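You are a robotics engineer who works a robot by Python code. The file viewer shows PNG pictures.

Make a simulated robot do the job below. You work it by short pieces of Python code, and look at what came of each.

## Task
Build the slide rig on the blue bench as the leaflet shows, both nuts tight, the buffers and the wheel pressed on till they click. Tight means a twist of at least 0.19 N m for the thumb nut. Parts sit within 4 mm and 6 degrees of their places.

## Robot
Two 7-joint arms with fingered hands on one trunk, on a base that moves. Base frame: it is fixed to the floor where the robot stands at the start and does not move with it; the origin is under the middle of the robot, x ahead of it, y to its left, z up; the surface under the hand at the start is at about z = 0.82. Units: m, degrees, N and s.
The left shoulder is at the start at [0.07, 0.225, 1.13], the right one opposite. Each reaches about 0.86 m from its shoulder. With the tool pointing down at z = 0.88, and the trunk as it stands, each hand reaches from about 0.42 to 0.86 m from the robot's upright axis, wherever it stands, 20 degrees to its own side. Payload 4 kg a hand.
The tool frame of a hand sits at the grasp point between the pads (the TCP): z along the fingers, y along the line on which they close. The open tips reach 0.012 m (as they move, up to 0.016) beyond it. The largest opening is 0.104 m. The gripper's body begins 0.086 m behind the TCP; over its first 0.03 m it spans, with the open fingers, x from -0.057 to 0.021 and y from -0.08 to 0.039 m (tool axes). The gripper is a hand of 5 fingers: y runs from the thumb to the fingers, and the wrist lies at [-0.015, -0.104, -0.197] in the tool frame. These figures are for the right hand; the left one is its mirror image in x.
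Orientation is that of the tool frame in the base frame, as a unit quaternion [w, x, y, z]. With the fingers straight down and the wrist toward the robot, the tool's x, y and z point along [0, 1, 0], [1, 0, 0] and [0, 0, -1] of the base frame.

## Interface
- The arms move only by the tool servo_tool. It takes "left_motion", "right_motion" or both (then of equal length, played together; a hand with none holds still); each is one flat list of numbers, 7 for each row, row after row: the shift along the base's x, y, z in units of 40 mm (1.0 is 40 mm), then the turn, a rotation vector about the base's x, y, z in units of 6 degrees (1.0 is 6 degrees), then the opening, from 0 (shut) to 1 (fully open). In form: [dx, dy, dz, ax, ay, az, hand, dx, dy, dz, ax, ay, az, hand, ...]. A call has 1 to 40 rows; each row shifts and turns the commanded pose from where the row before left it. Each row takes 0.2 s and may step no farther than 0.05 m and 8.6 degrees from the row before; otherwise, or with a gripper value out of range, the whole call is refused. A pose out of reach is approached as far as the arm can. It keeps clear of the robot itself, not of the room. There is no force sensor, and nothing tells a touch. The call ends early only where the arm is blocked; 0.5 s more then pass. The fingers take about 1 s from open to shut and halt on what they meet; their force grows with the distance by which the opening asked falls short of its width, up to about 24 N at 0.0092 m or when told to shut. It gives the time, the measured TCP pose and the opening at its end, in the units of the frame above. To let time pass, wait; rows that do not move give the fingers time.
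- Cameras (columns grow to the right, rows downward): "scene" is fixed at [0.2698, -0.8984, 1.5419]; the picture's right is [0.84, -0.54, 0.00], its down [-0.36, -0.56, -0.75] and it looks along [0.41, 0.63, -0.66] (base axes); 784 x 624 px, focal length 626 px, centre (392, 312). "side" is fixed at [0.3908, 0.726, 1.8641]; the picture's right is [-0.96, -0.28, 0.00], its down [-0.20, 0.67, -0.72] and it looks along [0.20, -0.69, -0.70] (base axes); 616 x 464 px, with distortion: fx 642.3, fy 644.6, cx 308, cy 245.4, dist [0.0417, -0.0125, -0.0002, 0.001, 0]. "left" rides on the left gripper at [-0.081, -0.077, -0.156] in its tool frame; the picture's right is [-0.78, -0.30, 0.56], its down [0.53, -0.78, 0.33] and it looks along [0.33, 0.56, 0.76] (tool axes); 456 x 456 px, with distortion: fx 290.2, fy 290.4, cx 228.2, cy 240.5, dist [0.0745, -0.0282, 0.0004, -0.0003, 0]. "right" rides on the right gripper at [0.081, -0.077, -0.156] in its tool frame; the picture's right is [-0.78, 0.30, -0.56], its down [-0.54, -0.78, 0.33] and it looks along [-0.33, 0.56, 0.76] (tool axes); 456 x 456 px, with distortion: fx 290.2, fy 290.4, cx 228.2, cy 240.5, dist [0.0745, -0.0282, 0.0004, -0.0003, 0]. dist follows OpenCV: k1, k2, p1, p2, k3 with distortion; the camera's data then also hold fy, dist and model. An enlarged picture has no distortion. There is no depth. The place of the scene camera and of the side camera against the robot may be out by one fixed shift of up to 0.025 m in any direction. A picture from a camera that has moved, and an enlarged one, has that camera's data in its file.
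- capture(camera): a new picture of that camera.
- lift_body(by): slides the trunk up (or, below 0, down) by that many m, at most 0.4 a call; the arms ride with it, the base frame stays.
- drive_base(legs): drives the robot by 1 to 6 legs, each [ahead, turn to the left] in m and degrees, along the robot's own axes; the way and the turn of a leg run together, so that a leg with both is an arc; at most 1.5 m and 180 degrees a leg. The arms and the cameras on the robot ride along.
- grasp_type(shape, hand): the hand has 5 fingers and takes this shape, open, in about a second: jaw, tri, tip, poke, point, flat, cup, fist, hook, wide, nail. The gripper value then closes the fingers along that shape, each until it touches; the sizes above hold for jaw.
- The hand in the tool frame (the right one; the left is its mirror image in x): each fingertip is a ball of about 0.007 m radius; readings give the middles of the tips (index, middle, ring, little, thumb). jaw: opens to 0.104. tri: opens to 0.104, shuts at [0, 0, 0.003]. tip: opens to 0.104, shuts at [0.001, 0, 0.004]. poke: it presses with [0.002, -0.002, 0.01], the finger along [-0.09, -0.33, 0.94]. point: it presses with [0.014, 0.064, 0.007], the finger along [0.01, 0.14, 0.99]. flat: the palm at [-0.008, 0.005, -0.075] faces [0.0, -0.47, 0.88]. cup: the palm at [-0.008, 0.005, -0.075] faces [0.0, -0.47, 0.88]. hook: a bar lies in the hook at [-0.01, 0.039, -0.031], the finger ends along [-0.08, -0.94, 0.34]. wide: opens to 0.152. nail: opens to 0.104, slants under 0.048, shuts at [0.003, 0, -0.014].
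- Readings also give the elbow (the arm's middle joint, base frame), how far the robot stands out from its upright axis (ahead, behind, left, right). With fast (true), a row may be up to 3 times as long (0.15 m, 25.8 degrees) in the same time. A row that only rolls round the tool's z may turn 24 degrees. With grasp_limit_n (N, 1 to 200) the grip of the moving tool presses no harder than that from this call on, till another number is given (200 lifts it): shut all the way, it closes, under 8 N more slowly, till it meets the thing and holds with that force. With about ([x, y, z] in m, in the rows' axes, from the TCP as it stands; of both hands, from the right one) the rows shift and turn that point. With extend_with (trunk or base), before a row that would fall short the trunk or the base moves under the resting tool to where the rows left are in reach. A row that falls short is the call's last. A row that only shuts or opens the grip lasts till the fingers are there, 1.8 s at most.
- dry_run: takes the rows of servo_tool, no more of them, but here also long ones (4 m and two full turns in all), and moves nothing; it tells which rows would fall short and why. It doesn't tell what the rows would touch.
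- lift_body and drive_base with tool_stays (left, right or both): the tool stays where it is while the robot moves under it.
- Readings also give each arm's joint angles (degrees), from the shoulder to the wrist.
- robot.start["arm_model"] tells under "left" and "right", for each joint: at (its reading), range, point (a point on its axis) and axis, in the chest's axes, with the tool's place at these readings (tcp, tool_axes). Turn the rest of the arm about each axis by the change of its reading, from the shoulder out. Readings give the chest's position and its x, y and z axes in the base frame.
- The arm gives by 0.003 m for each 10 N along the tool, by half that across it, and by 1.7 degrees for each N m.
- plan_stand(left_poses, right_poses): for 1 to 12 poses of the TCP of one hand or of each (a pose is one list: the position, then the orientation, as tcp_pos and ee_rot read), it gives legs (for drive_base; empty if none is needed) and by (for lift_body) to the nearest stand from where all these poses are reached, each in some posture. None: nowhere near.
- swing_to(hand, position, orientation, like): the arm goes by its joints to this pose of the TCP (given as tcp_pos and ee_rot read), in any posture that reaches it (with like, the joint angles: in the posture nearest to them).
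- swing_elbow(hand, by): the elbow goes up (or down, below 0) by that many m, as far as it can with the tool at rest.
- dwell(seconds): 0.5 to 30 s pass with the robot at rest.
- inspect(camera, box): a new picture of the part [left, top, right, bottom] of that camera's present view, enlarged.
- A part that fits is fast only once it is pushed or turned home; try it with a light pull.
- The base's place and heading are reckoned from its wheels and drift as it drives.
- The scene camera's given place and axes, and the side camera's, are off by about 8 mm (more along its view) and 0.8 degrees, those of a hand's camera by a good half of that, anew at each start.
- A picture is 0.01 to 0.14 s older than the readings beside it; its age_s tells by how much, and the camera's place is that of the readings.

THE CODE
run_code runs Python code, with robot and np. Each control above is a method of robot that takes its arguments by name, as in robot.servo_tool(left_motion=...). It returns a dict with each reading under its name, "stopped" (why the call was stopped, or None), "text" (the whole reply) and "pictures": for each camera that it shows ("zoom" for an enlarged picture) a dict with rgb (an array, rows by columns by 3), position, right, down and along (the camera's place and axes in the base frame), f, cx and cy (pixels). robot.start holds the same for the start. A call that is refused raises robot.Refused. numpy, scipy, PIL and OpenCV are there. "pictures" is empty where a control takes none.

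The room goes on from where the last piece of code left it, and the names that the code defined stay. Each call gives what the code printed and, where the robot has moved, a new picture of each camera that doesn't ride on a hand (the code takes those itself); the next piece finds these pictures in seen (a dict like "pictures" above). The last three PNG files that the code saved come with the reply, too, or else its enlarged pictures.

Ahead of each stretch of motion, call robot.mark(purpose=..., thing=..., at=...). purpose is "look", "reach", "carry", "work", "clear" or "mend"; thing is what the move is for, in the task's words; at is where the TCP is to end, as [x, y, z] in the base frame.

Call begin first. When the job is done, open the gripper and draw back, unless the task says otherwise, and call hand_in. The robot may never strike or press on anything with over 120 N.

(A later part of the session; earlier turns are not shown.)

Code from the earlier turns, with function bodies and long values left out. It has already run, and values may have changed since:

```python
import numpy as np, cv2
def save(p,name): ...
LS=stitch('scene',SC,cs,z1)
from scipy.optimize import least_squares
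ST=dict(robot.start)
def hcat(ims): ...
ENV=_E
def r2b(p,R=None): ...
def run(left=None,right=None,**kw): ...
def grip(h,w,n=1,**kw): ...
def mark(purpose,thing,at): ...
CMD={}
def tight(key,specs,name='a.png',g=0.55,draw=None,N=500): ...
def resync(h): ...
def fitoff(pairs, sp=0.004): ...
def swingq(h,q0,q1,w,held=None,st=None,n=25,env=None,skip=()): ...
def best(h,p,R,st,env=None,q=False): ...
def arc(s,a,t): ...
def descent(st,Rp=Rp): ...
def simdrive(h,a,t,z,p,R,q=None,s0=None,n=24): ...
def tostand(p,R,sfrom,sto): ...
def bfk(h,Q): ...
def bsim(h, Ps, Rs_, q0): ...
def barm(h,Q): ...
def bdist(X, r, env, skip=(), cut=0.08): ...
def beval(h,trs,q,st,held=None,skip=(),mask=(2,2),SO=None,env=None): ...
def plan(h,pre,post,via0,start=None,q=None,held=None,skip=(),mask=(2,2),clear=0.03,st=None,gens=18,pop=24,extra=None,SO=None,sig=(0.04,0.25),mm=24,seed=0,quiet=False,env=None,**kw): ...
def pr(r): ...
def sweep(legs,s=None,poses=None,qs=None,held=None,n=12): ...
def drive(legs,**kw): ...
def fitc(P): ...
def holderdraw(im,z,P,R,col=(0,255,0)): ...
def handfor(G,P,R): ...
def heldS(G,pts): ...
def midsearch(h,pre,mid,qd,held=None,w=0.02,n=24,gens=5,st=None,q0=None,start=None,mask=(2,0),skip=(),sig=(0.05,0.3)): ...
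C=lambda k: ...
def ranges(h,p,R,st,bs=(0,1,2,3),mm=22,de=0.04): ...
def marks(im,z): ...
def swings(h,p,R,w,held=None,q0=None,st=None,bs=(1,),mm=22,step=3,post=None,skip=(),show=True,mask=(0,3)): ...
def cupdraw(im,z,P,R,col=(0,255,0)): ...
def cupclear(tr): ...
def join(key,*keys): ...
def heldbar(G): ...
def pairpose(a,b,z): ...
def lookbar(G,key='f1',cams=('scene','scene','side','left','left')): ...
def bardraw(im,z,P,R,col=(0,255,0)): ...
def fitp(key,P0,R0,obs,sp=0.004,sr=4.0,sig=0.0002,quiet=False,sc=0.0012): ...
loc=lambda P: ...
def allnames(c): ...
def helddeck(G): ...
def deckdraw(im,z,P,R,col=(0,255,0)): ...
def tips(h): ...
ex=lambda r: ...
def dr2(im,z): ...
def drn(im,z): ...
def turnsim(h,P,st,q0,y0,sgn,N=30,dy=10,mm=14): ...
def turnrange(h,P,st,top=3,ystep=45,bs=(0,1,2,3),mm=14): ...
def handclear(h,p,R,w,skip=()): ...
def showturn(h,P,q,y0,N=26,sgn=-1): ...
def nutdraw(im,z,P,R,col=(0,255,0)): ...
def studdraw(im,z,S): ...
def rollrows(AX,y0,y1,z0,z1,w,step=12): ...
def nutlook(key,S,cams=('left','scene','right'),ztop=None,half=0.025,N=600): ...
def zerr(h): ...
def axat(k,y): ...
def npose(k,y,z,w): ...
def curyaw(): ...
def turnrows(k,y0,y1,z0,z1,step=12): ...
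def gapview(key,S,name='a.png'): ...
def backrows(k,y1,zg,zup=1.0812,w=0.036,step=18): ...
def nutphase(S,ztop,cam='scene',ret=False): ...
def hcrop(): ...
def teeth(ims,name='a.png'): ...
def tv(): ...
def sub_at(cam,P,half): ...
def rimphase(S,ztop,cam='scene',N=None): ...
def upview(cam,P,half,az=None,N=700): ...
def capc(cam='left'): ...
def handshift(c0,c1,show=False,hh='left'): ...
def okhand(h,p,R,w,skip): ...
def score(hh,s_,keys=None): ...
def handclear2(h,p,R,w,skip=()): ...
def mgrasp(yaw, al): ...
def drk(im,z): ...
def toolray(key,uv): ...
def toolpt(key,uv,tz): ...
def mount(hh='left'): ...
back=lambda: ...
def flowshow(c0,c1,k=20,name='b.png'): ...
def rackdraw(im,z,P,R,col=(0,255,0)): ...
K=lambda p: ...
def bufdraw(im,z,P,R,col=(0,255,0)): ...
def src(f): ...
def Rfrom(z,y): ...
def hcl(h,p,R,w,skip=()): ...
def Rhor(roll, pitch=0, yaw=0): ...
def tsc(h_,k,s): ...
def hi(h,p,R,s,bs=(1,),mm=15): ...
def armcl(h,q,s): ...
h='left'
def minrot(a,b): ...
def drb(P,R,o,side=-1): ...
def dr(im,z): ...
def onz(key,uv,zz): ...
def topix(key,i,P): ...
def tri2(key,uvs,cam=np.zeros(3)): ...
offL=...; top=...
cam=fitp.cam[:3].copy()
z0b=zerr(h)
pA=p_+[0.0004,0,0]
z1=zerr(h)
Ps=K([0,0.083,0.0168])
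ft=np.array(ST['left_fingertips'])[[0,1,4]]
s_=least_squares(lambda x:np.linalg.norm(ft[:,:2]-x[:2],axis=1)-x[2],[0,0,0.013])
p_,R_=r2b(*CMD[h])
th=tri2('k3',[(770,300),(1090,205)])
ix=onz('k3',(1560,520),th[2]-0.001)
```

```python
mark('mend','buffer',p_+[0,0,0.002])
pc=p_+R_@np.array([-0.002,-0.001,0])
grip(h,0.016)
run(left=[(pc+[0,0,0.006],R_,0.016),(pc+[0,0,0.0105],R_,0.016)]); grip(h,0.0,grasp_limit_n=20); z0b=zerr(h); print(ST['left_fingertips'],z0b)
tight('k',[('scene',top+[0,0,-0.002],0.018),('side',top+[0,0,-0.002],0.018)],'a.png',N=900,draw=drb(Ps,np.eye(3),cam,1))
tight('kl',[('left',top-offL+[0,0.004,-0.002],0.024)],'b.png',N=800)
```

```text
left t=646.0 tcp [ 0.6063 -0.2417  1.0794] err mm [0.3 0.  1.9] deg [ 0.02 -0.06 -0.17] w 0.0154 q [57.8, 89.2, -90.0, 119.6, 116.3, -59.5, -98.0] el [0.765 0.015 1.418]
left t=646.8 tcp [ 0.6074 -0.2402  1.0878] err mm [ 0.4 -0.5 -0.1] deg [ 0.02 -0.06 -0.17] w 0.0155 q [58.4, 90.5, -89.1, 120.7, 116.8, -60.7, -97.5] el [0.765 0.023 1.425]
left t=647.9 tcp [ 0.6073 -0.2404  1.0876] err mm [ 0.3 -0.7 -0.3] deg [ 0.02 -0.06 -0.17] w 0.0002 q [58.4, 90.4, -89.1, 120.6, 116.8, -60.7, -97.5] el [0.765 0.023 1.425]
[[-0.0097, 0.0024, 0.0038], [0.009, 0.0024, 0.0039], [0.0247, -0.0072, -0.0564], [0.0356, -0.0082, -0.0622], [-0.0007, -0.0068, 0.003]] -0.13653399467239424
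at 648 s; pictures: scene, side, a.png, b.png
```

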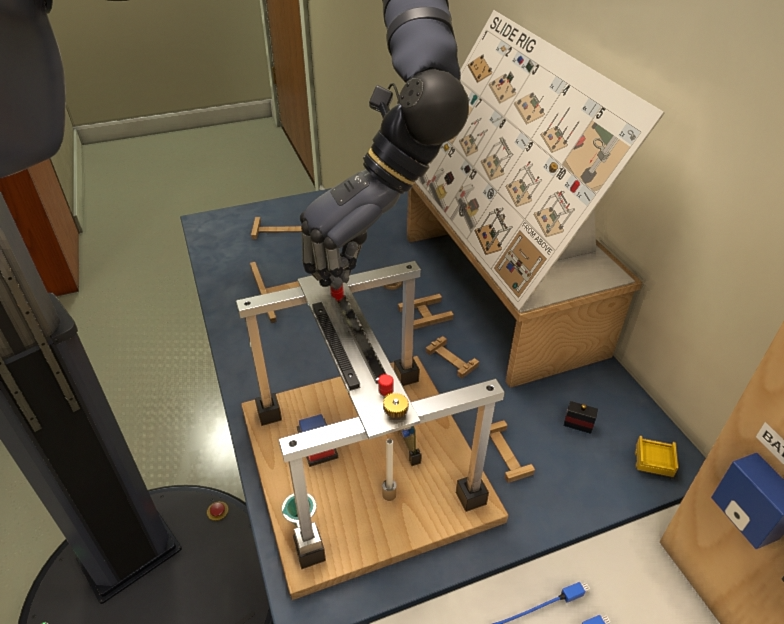

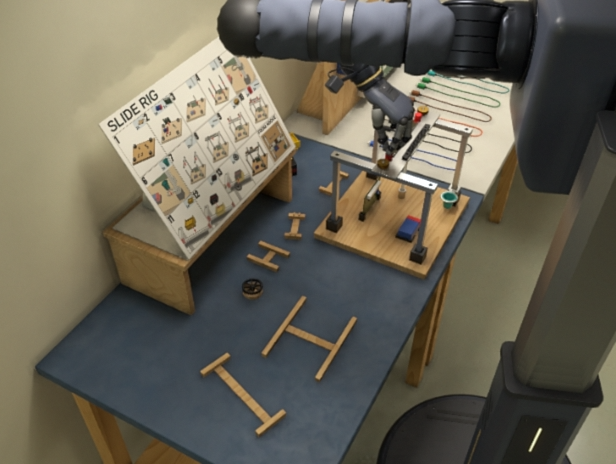

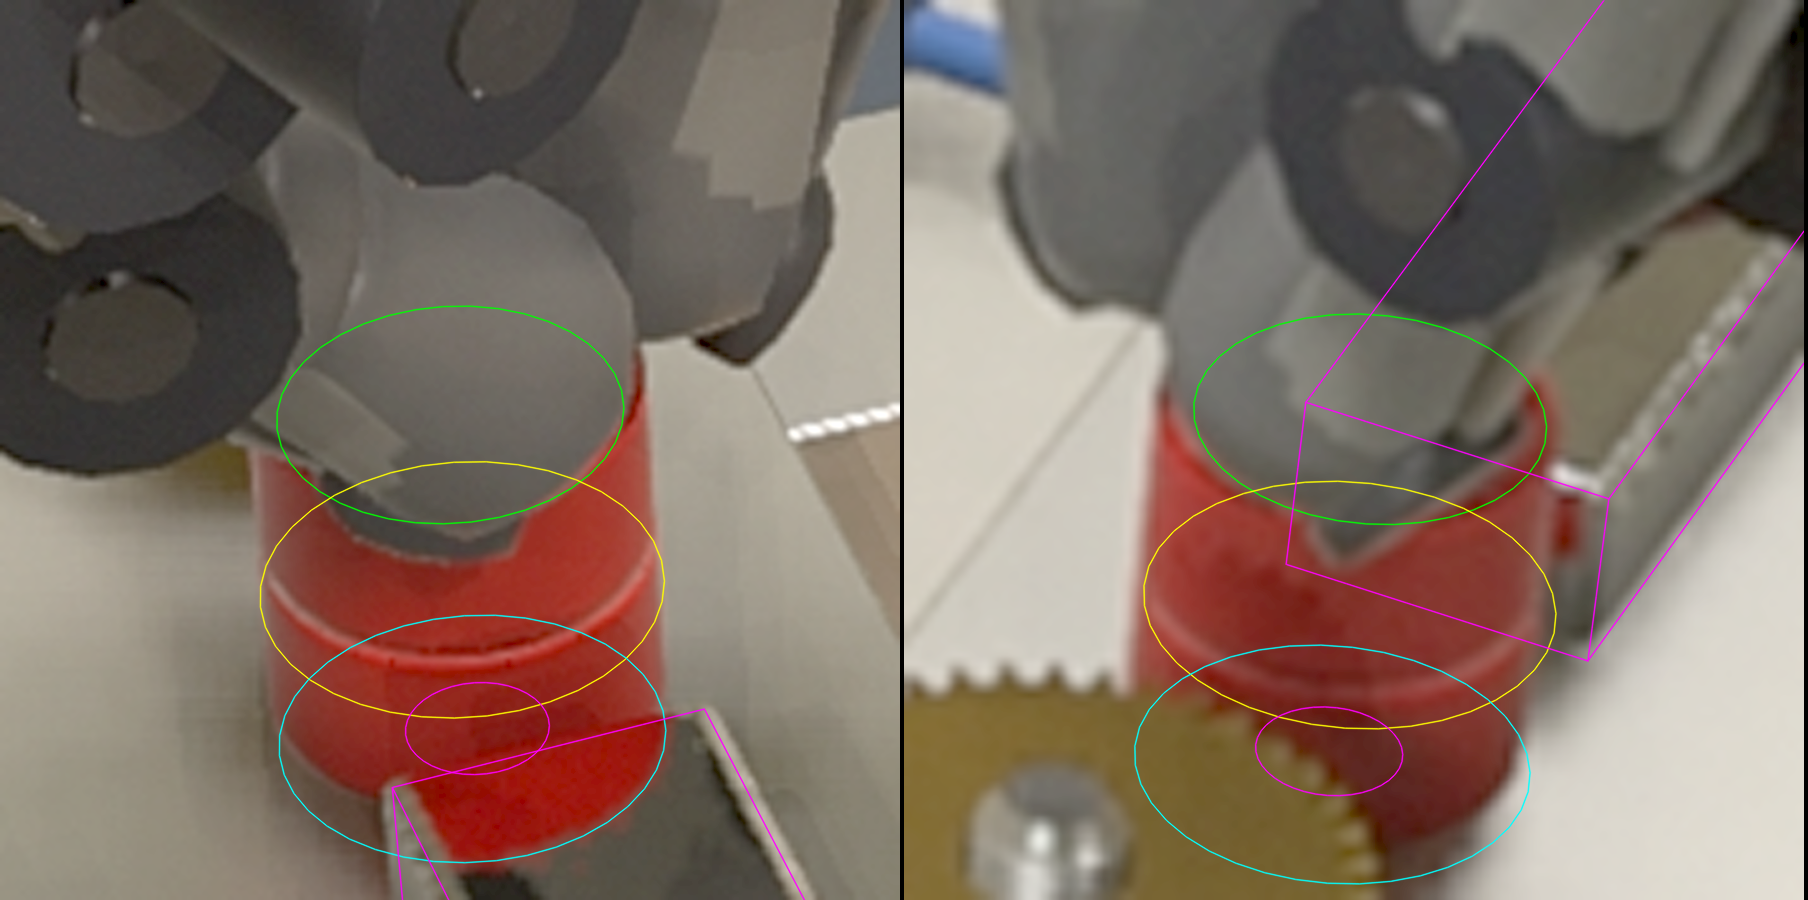

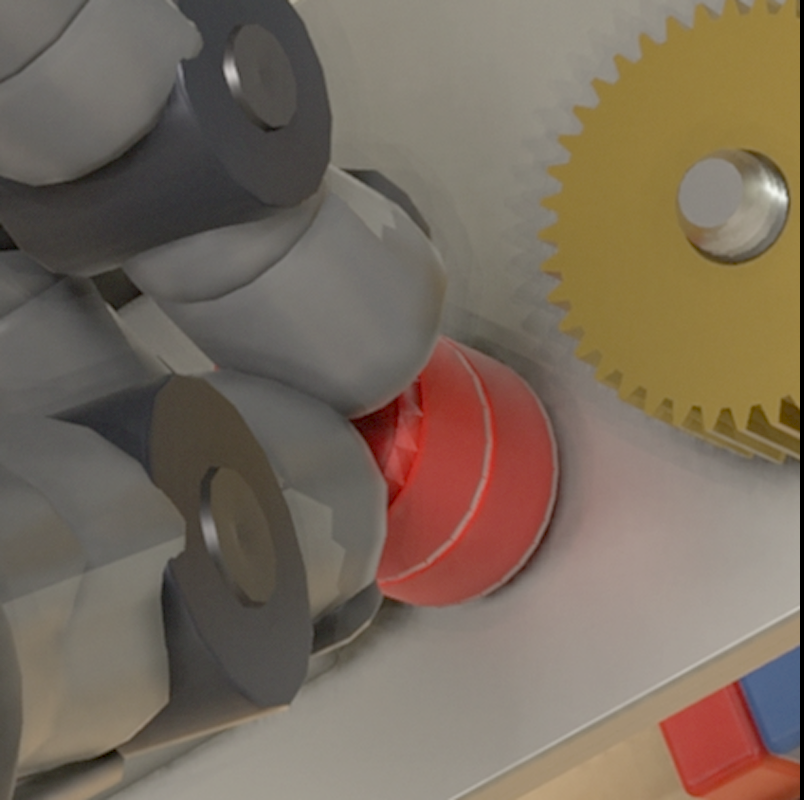

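```python
p_,R_=r2b(*CMD[h]); pP=p_.copy()
run(left=[(pP-[0,0,d],R_,0.0) for d in (0.002,0.004,0.006,0.0075)]); print(zerr(h)-z0b,ST['left_fingertips'])
tight('k2',[('scene',top+[0,0,-0.002],0.018),('side',top+[0,0,-0.002],0.018)],'a.png',N=900,draw=drb(Ps,np.eye(3),cam,1))
```

```text
left t=649.2 tcp [ 0.6056 -0.2402  1.0851] err mm [-1.4 -0.5  4.7] deg [ 0.02 -0.06 -0.17] w 0.0002 q [57.9, 90.0, -89.3, 120.2, 116.7, -60.2, -97.8] el [0.765 0.016 1.422]
3.9106649006378134 [[-0.0056, -0.003, 0.0008], [0.0115, -0.0071, -0.0024], [0.0253, -0.0051, -0.0653], [0.0365, -0.0065, -0.0698], [0.0015, 0.0089, -0.0023]]
at 649 s; pictures: scene, side, a.png
```

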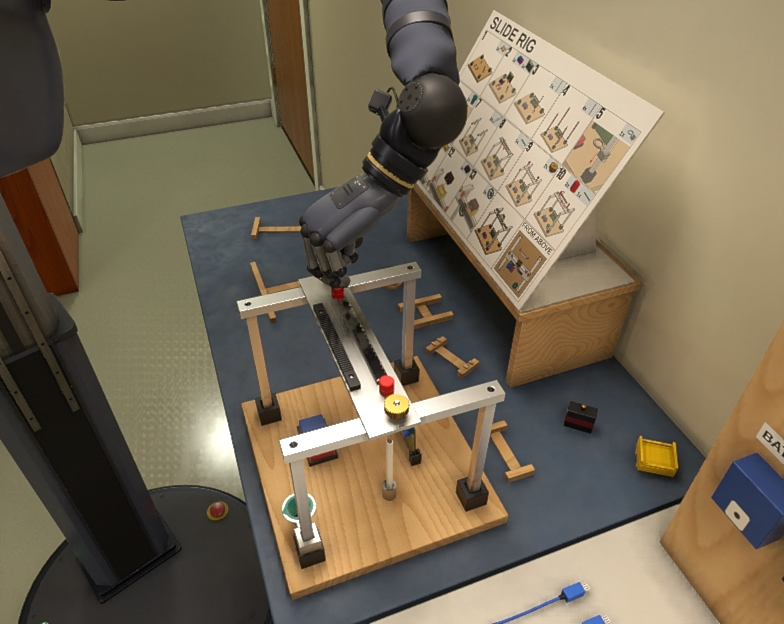

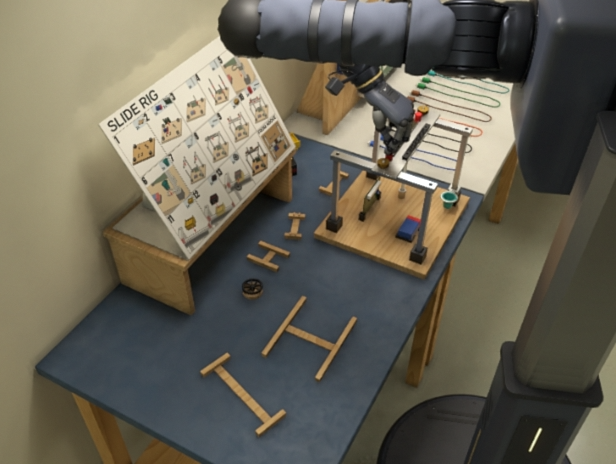

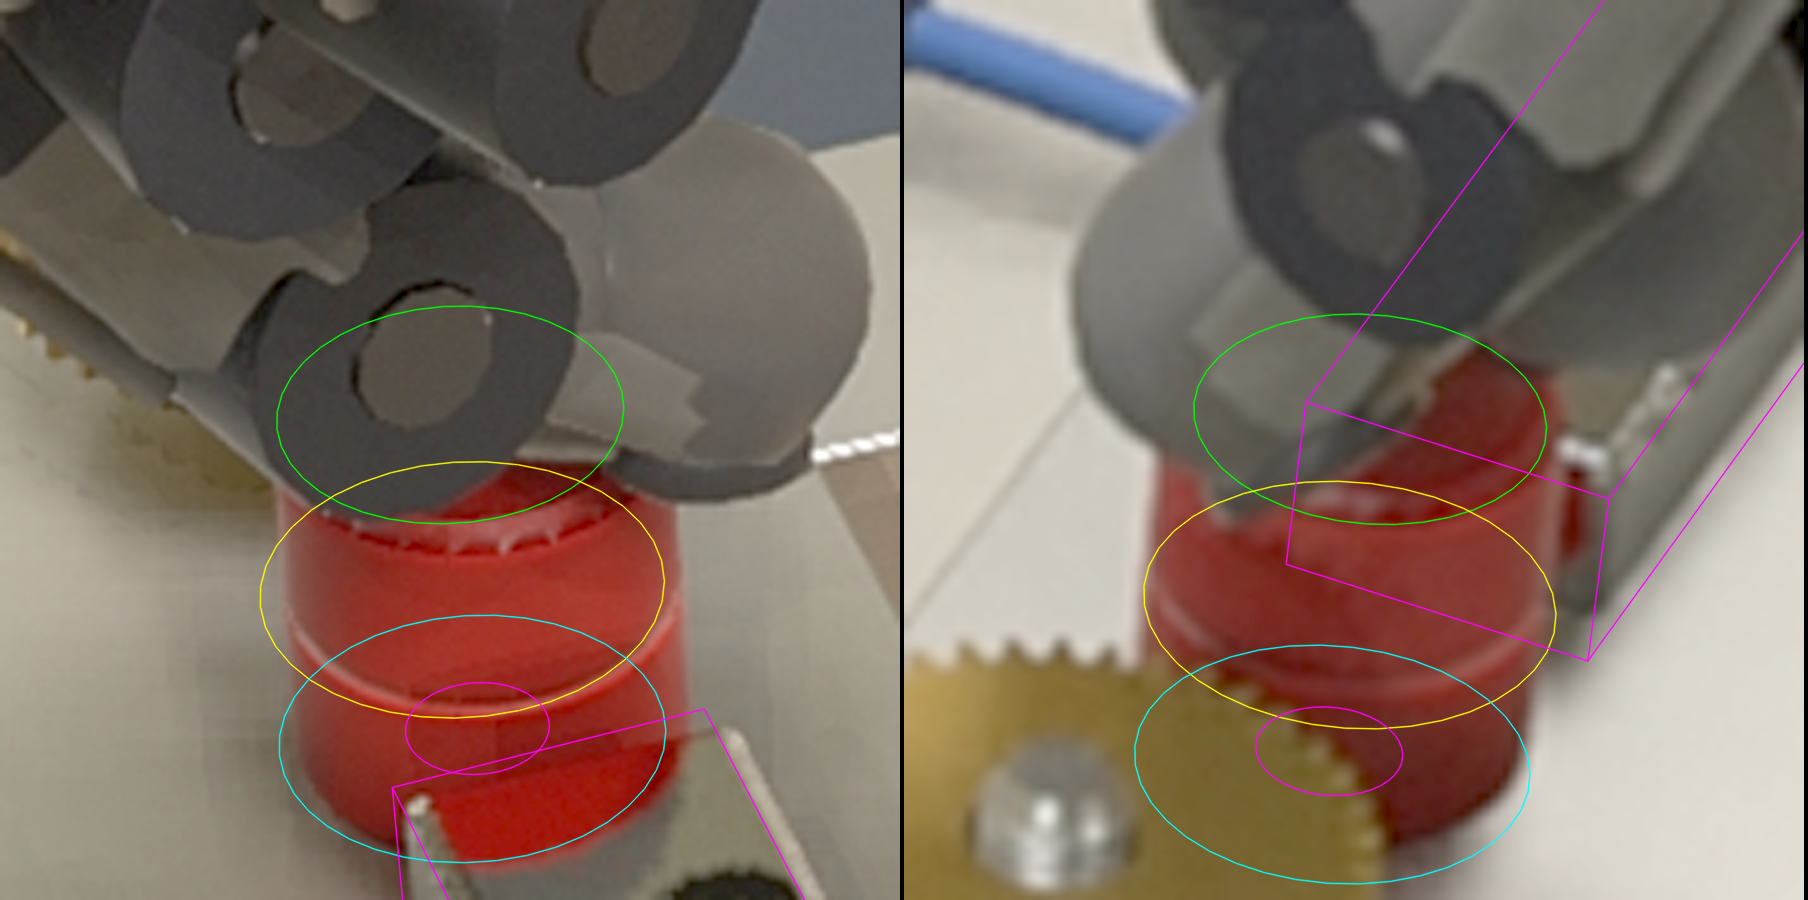

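```python
run(left=[(pP+[0,0.0002*i,-d],R_,0.0) for i,d in enumerate((0.009,0.0105,0.012))],grasp_limit_n=8); print(zerr(h)-z0b,ST['left_fingertips'])
tight('k3',[('scene',top+[0,0,-0.002],0.018),('side',top+[0,0,-0.002],0.018)],'a.png',N=900,draw=drb(Ps,np.eye(3),cam,1))
```

```text
left t=650.3 tcp [ 0.6052 -0.2408  1.0855] err mm [-1.7 -1.5  9.6] deg [-0.14 -0.07 -0.  ] w 0.0002 q [57.8, 90.0, -89.2, 120.1, 116.7, -60.1, -98.0] el [0.765 0.016 1.425]
8.640077783211705 [[-0.0082, -0.0026, 0.0022], [0.0098, -0.0077, -0.002], [0.0247, -0.0042, -0.0648], [0.0365, -0.0065, -0.0698], [0.0006, 0.0063, -0.0014]]
at 651 s; pictures: scene, side, a.png
```

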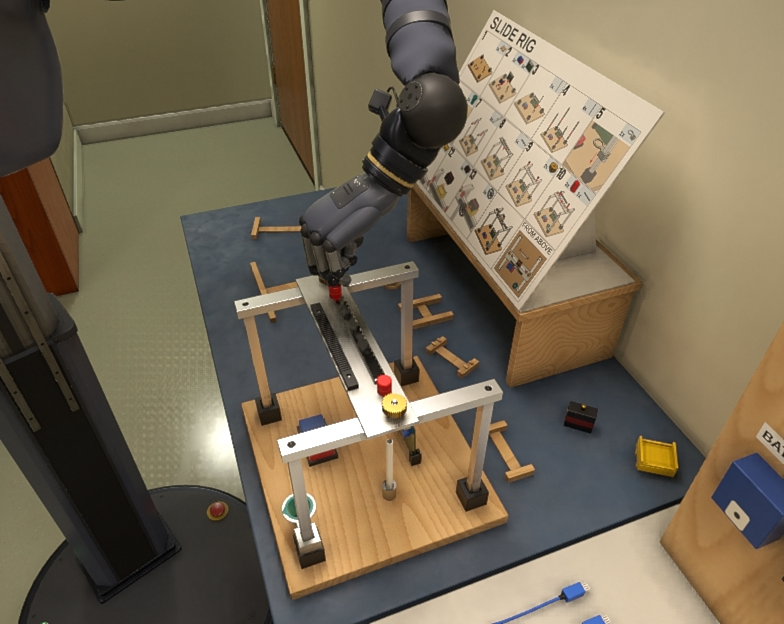

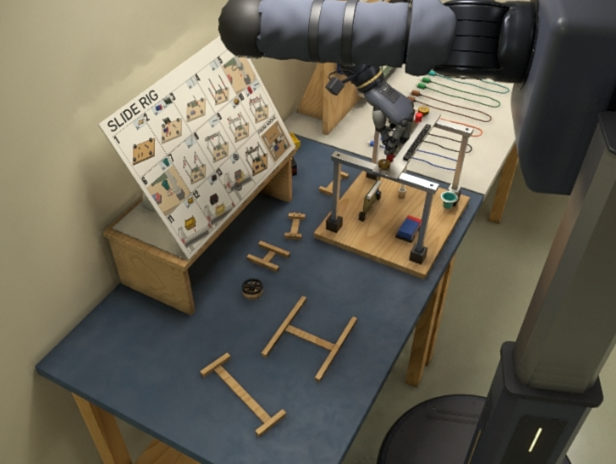

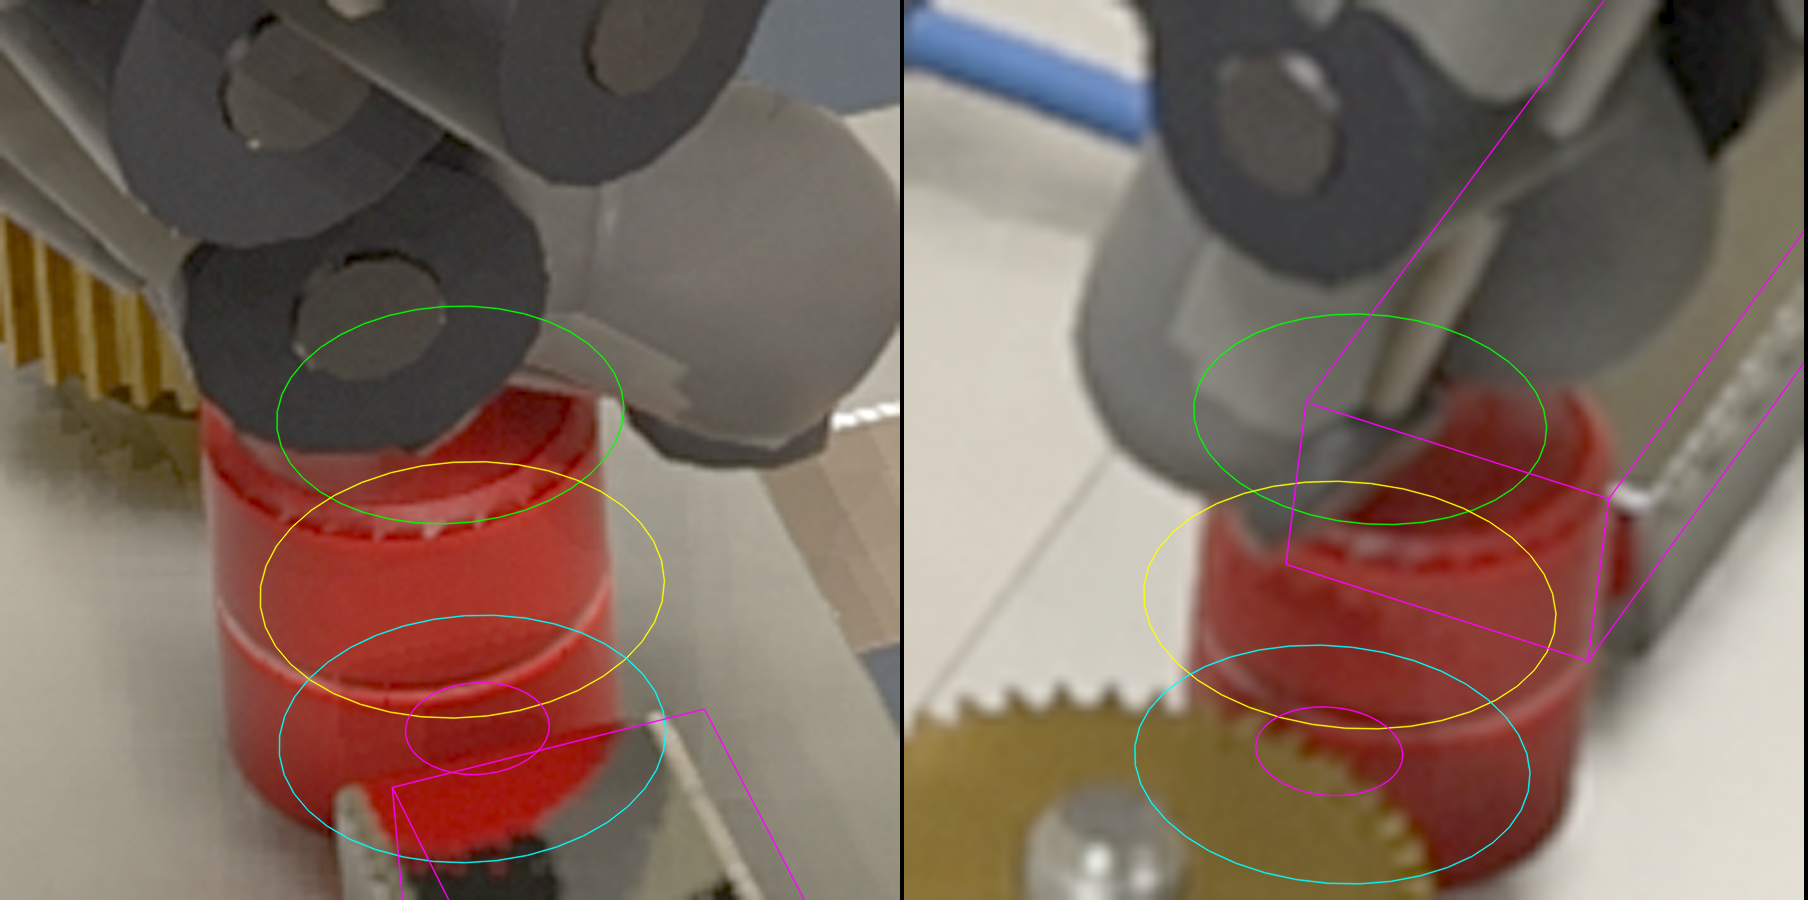

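```python
mark('work','buffer',[pP[0],pP[1],1.0745])
run(left=[(pP-[0,0,d],R_,0.0) for d in (0.008,0.004,0.0)]); grip(h,0.018); print(ST['left_fingertips'])
pq=pP+R_@np.array([0,0.0012,0]); pq[2]=1.0745
tight('k',[('scene',top+[0,0,-0.002],0.018),('side',top+[0,0,-0.002],0.018)],'a.png',N=900,draw=drb(Ps,np.eye(3),cam,1))
ft=np.array(ST['left_fingertips'])
if ft[4,1]<-0.013 and ft[0,1]>0.013 and ft[1,1]>0.013:
    run(left=[((pP+pq)/2,R_,0.018),(pq+[0,0,0.002],R_,0.018),(pq,R_,0.018)]); grip(h,0.0,grasp_limit_n=7); z0b=zerr(h); print(ST['left_fingertips'],z0b)
    tight('k2',[('scene',top+[0,0,-0.002],0.018),('side',top+[0,0,-0.002],0.018)],'b.png',N=900,draw=drb(Ps,np.eye(3),cam,1))
    run(left=[(pq+[0,0,0.0012],R_,0.0),(pq+[0,0,0.0028],R_,0.0)]); print(ST['left_fingertips'],zerr(h))
    tight('k3',[('scene',top+[0,0,-0.002],0.018),('side',top+[0,0,-0.002],0.018)],'c.png',N=900,draw=drb(Ps,np.eye(3),cam,1))
```

```text
left t=652.1 tcp [ 0.6066 -0.2398  1.0891] err mm [-0.3 -0.1  1.2] deg [ 0.02 -0.06 -0.17] w 0.0002 q [58.0, 90.5, -88.6, 120.7, 116.8, -60.7, -97.5] el [0.764 0.02  1.427]
left t=654.0 tcp [ 0.607 -0.24   1.089] err mm [ 0.  -0.3  1.1] deg [ 0.02 -0.06 -0.17] w 0.0178 q [58.0, 90.5, -88.7, 120.6, 116.8, -60.7, -97.6] el [0.764 0.02  1.427]
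[[-0.0081, 0.0159, 0.0041], [0.009, 0.0162, 0.0038], [0.0251, -0.0073, -0.0567], [0.0357, -0.009, -0.0619], [0.0005, -0.0166, 0.0034]]
left t=654.9 tcp [ 0.6058 -0.2391  1.0746] err mm [-0.   0.7  0.1] deg [ 0.03 -0.06 -0.01] w 0.0183 q [56.6, 89.3, -89.6, 119.5, 116.1, -58.9, -98.5] el [0.765 0.016 1.421]
left t=655.8 tcp [ 0.6057 -0.239   1.0748] err mm [-0.   0.8  0.3] deg [ 0.02 -0.06 -0.17] w 0.0090 q [56.6, 89.3, -89.6, 119.5, 116.1, -58.9, -98.5] el [0.765 0.016 1.421]
[[-0.0075, 0.0123, 0.0045], [0.0089, 0.0117, 0.0046], [0.0254, -0.0071, -0.0574], [0.0361, -0.0077, -0.0634], [0.0004, -0.0127, 0.0027]] -0.06007229302144405
left t=656.7 tcp [ 0.6057 -0.2409  1.077 ] err mm [-0.1 -1.2 -0.3] deg [ 0.02 -0.06 -0.17] w 0.0080 q [56.8, 89.3, -89.4, 119.7, 116.2, -59.1, -98.2] el [0.765 0.016 1.421]
[[-0.0081, 0.0105, 0.0039], [0.0087, 0.0112, 0.0038], [0.0248, -0.0055, -0.0638], [0.0363, -0.0072, -0.0692], [0.0004, -0.0127, 0.0027]] -0.689291526151529
at 657 s; pictures: scene, side, a.png, b.png, c.png
```

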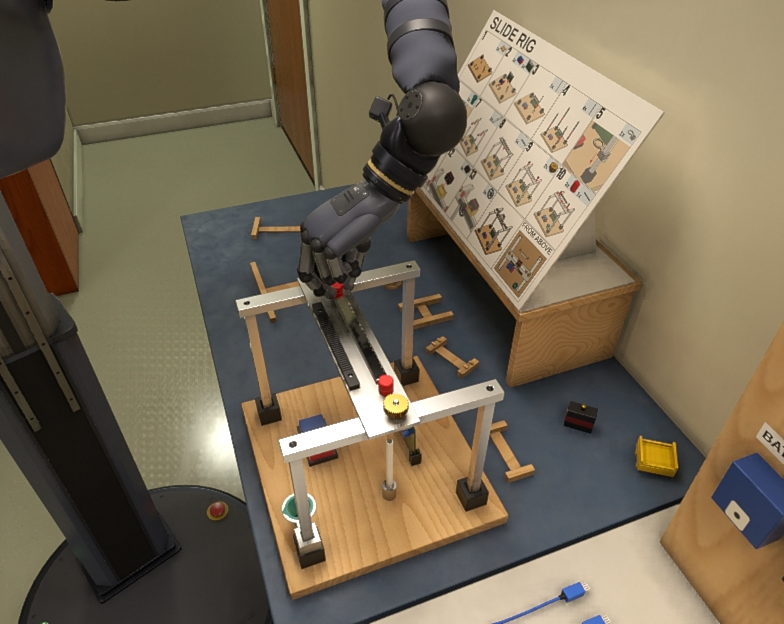

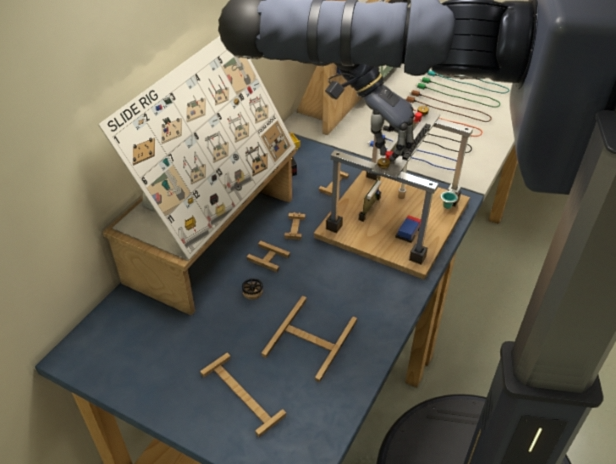

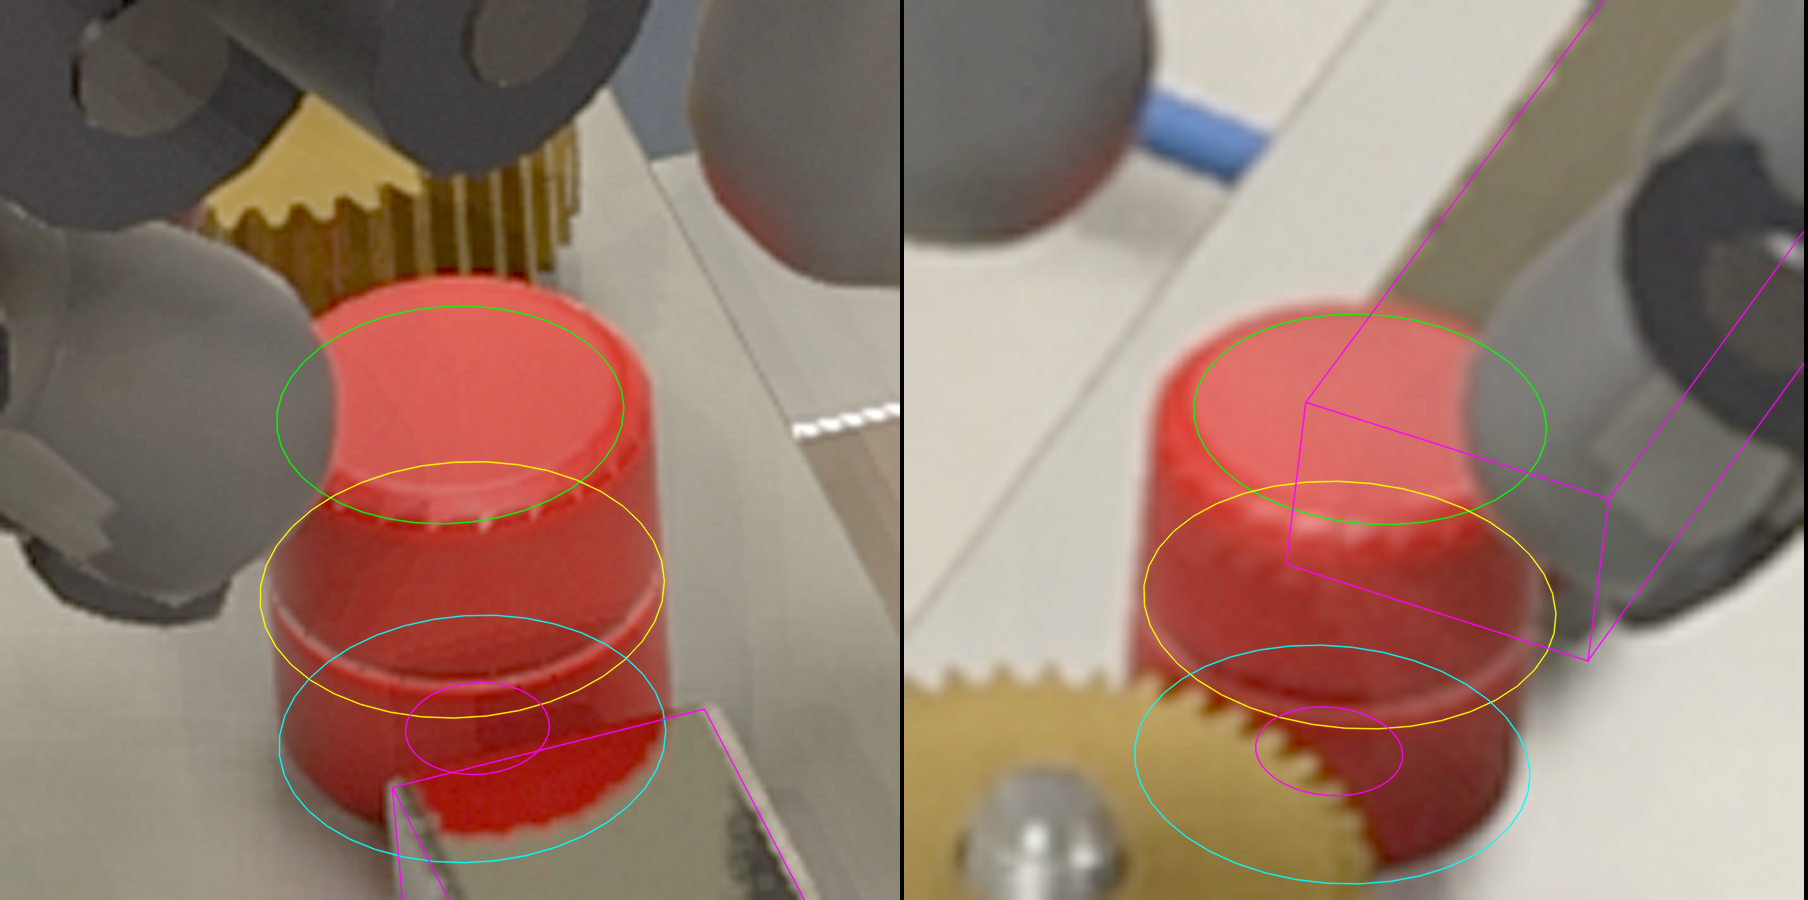

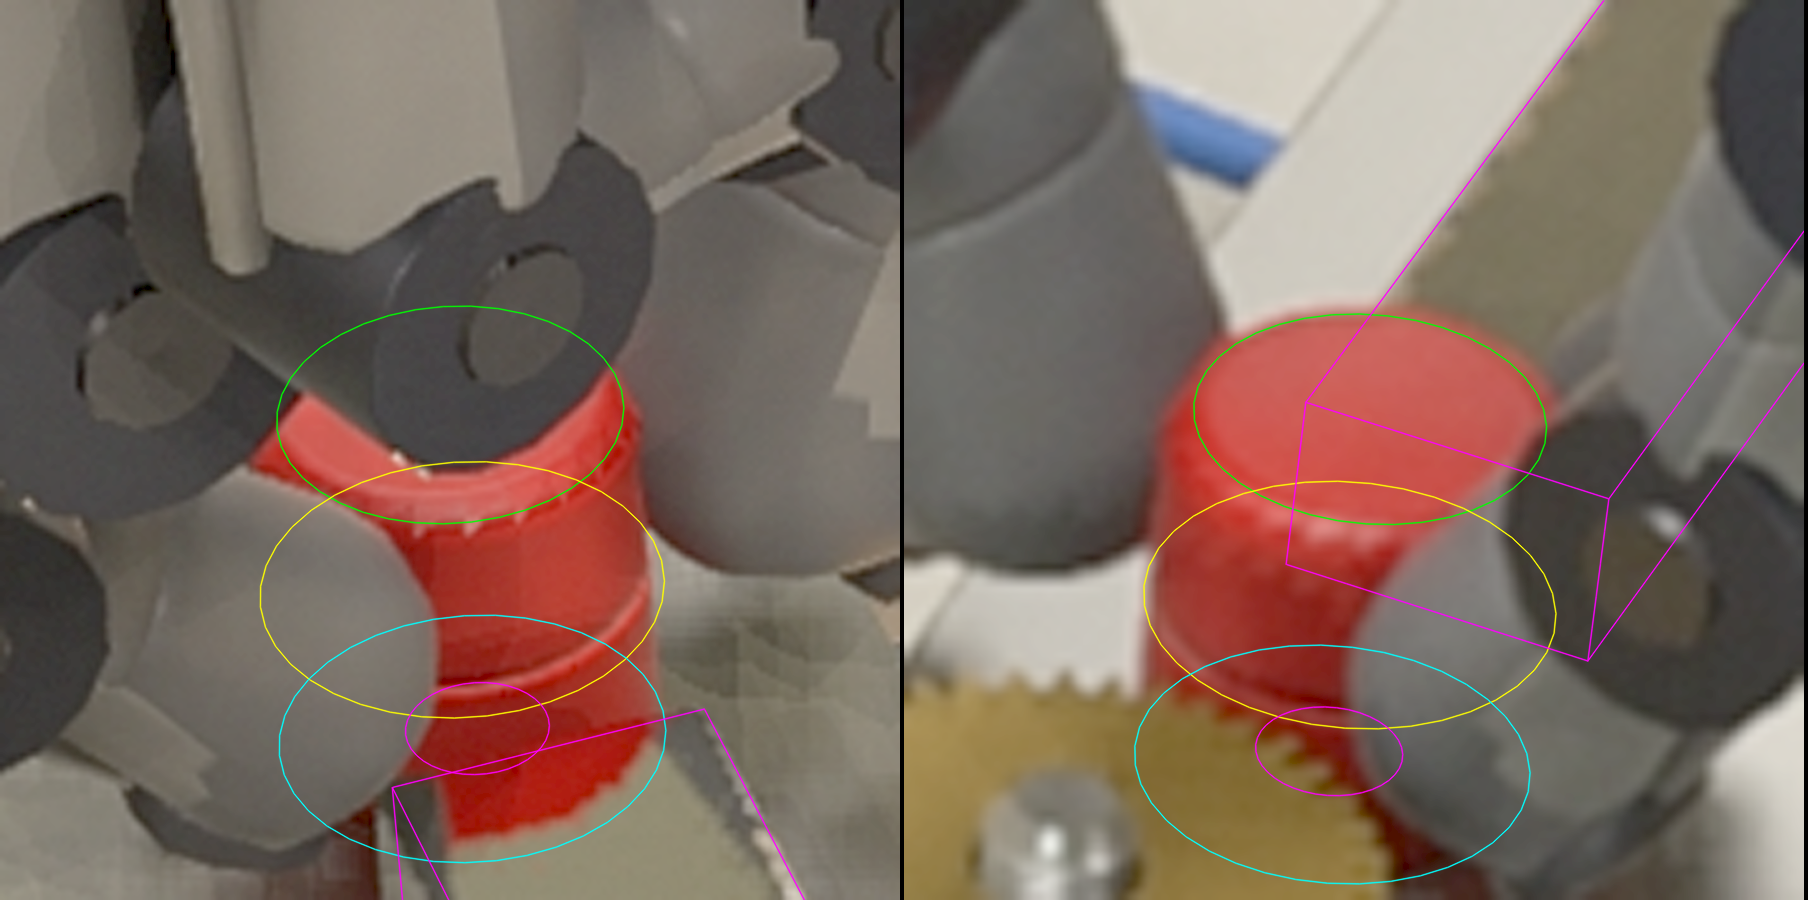

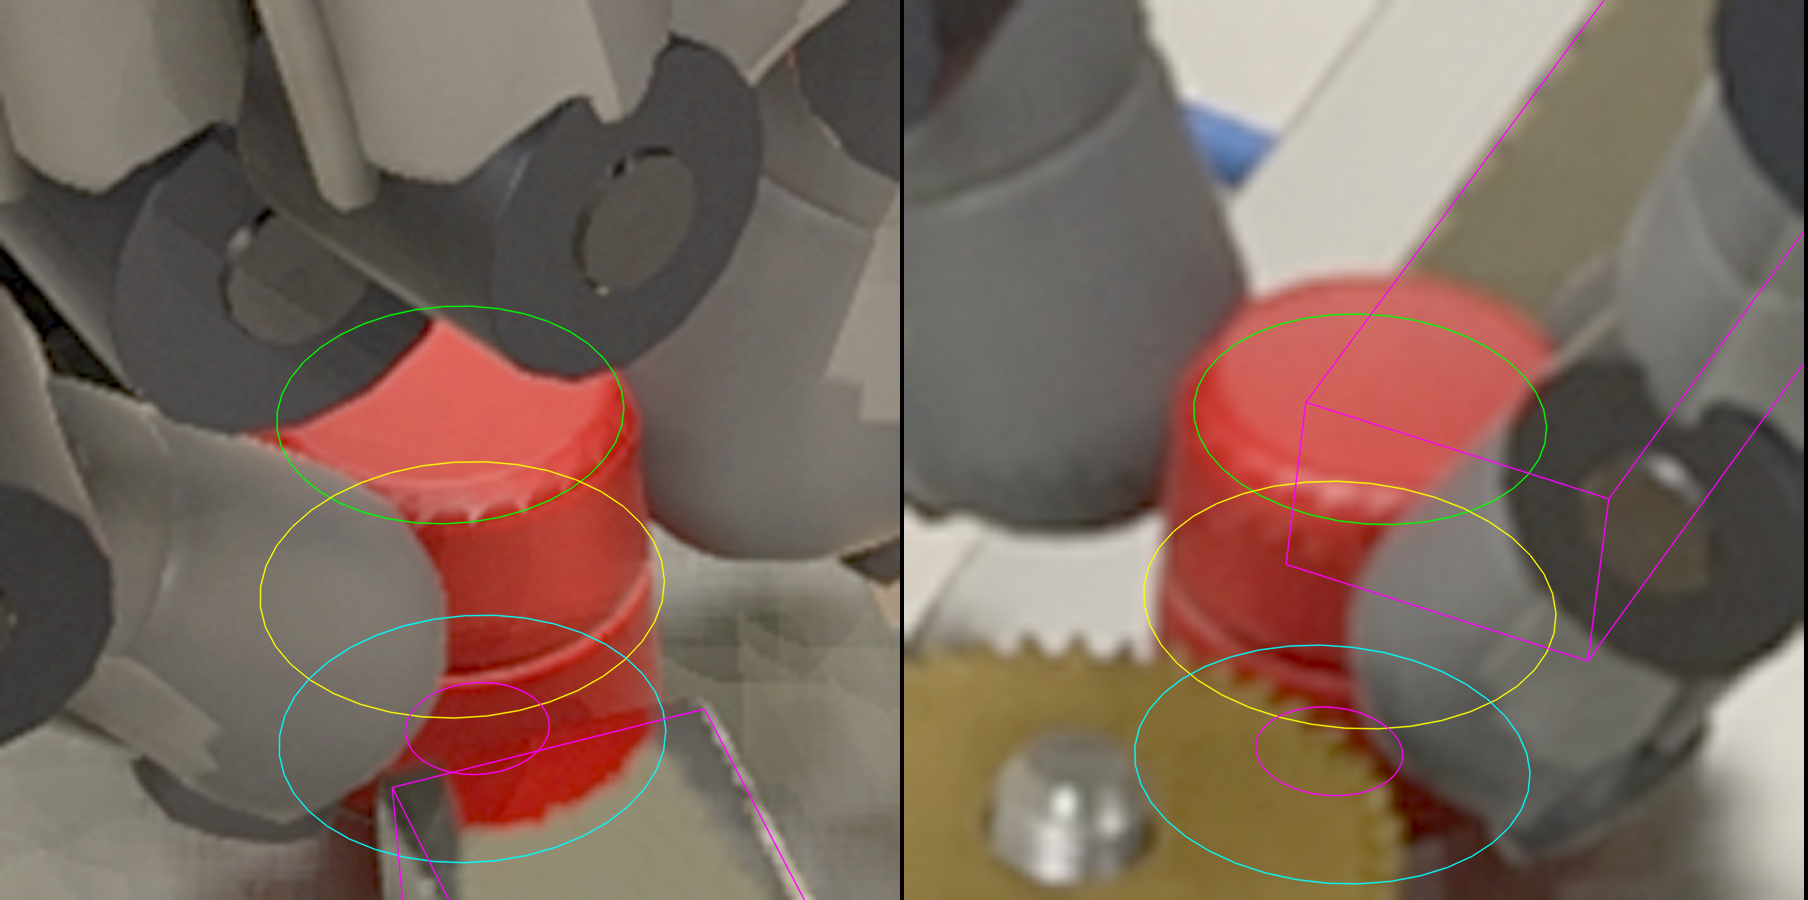

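```python
mark('clear','buffer',pq+[0,0,0.03])
run(left=[(pq+[0,0,0.0012],R_,0.0),(pq+[0,0,0.0002],R_,0.0)]); grip(h,0.019)
ENV['bufL']=(K([0,0.083,0.0085]),np.array([0.008,0.008,0.0085]),np.eye(3))
tight('ca2',[('scene',np.array([0.975,-0.471,0.839]),0.036)],'a.png',N=1100,g=0.7)
L_=np.array(LS); save(hcat([cv2.resize(L_[1150:1310,110:290],None,fx=5,fy=5,interpolation=cv2.INTER_CUBIC),cv2.resize(L_[1290:1450,500:680],None,fx=5,fy=5,interpolation=cv2.INTER_CUBIC)]),'b.png')
save(hcat([cv2.resize(L_[1230:1340,1700:1810],None,fx=7,fy=7,interpolation=cv2.INTER_CUBIC),cv2.resize(L_[1090:1200,1310:1420],None,fx=7,fy=7,interpolation=cv2.INTER_CUBIC)]),'c.png')
```

```text
left t=657.4 tcp [ 0.6058 -0.2417  1.0746] err mm [-0.  -2.  -0.1] deg [ 0.03 -0.06 -0.01] w 0.0080 q [56.6, 89.2, -89.5, 119.6, 116.1, -58.9, -98.2] el [0.765 0.015 1.42 ]
left t=658.9 tcp [ 0.6055 -0.2416  1.075 ] err mm [-0.3 -1.9  0.3] deg [ 0.02 -0.06 -0.17] w 0.0181 q [56.6, 89.2, -89.4, 119.6, 116.1, -58.9, -98.2] el [0.767 0.016 1.422]
at 659 s; pictures: scene, side, a.png, b.png, c.png
```

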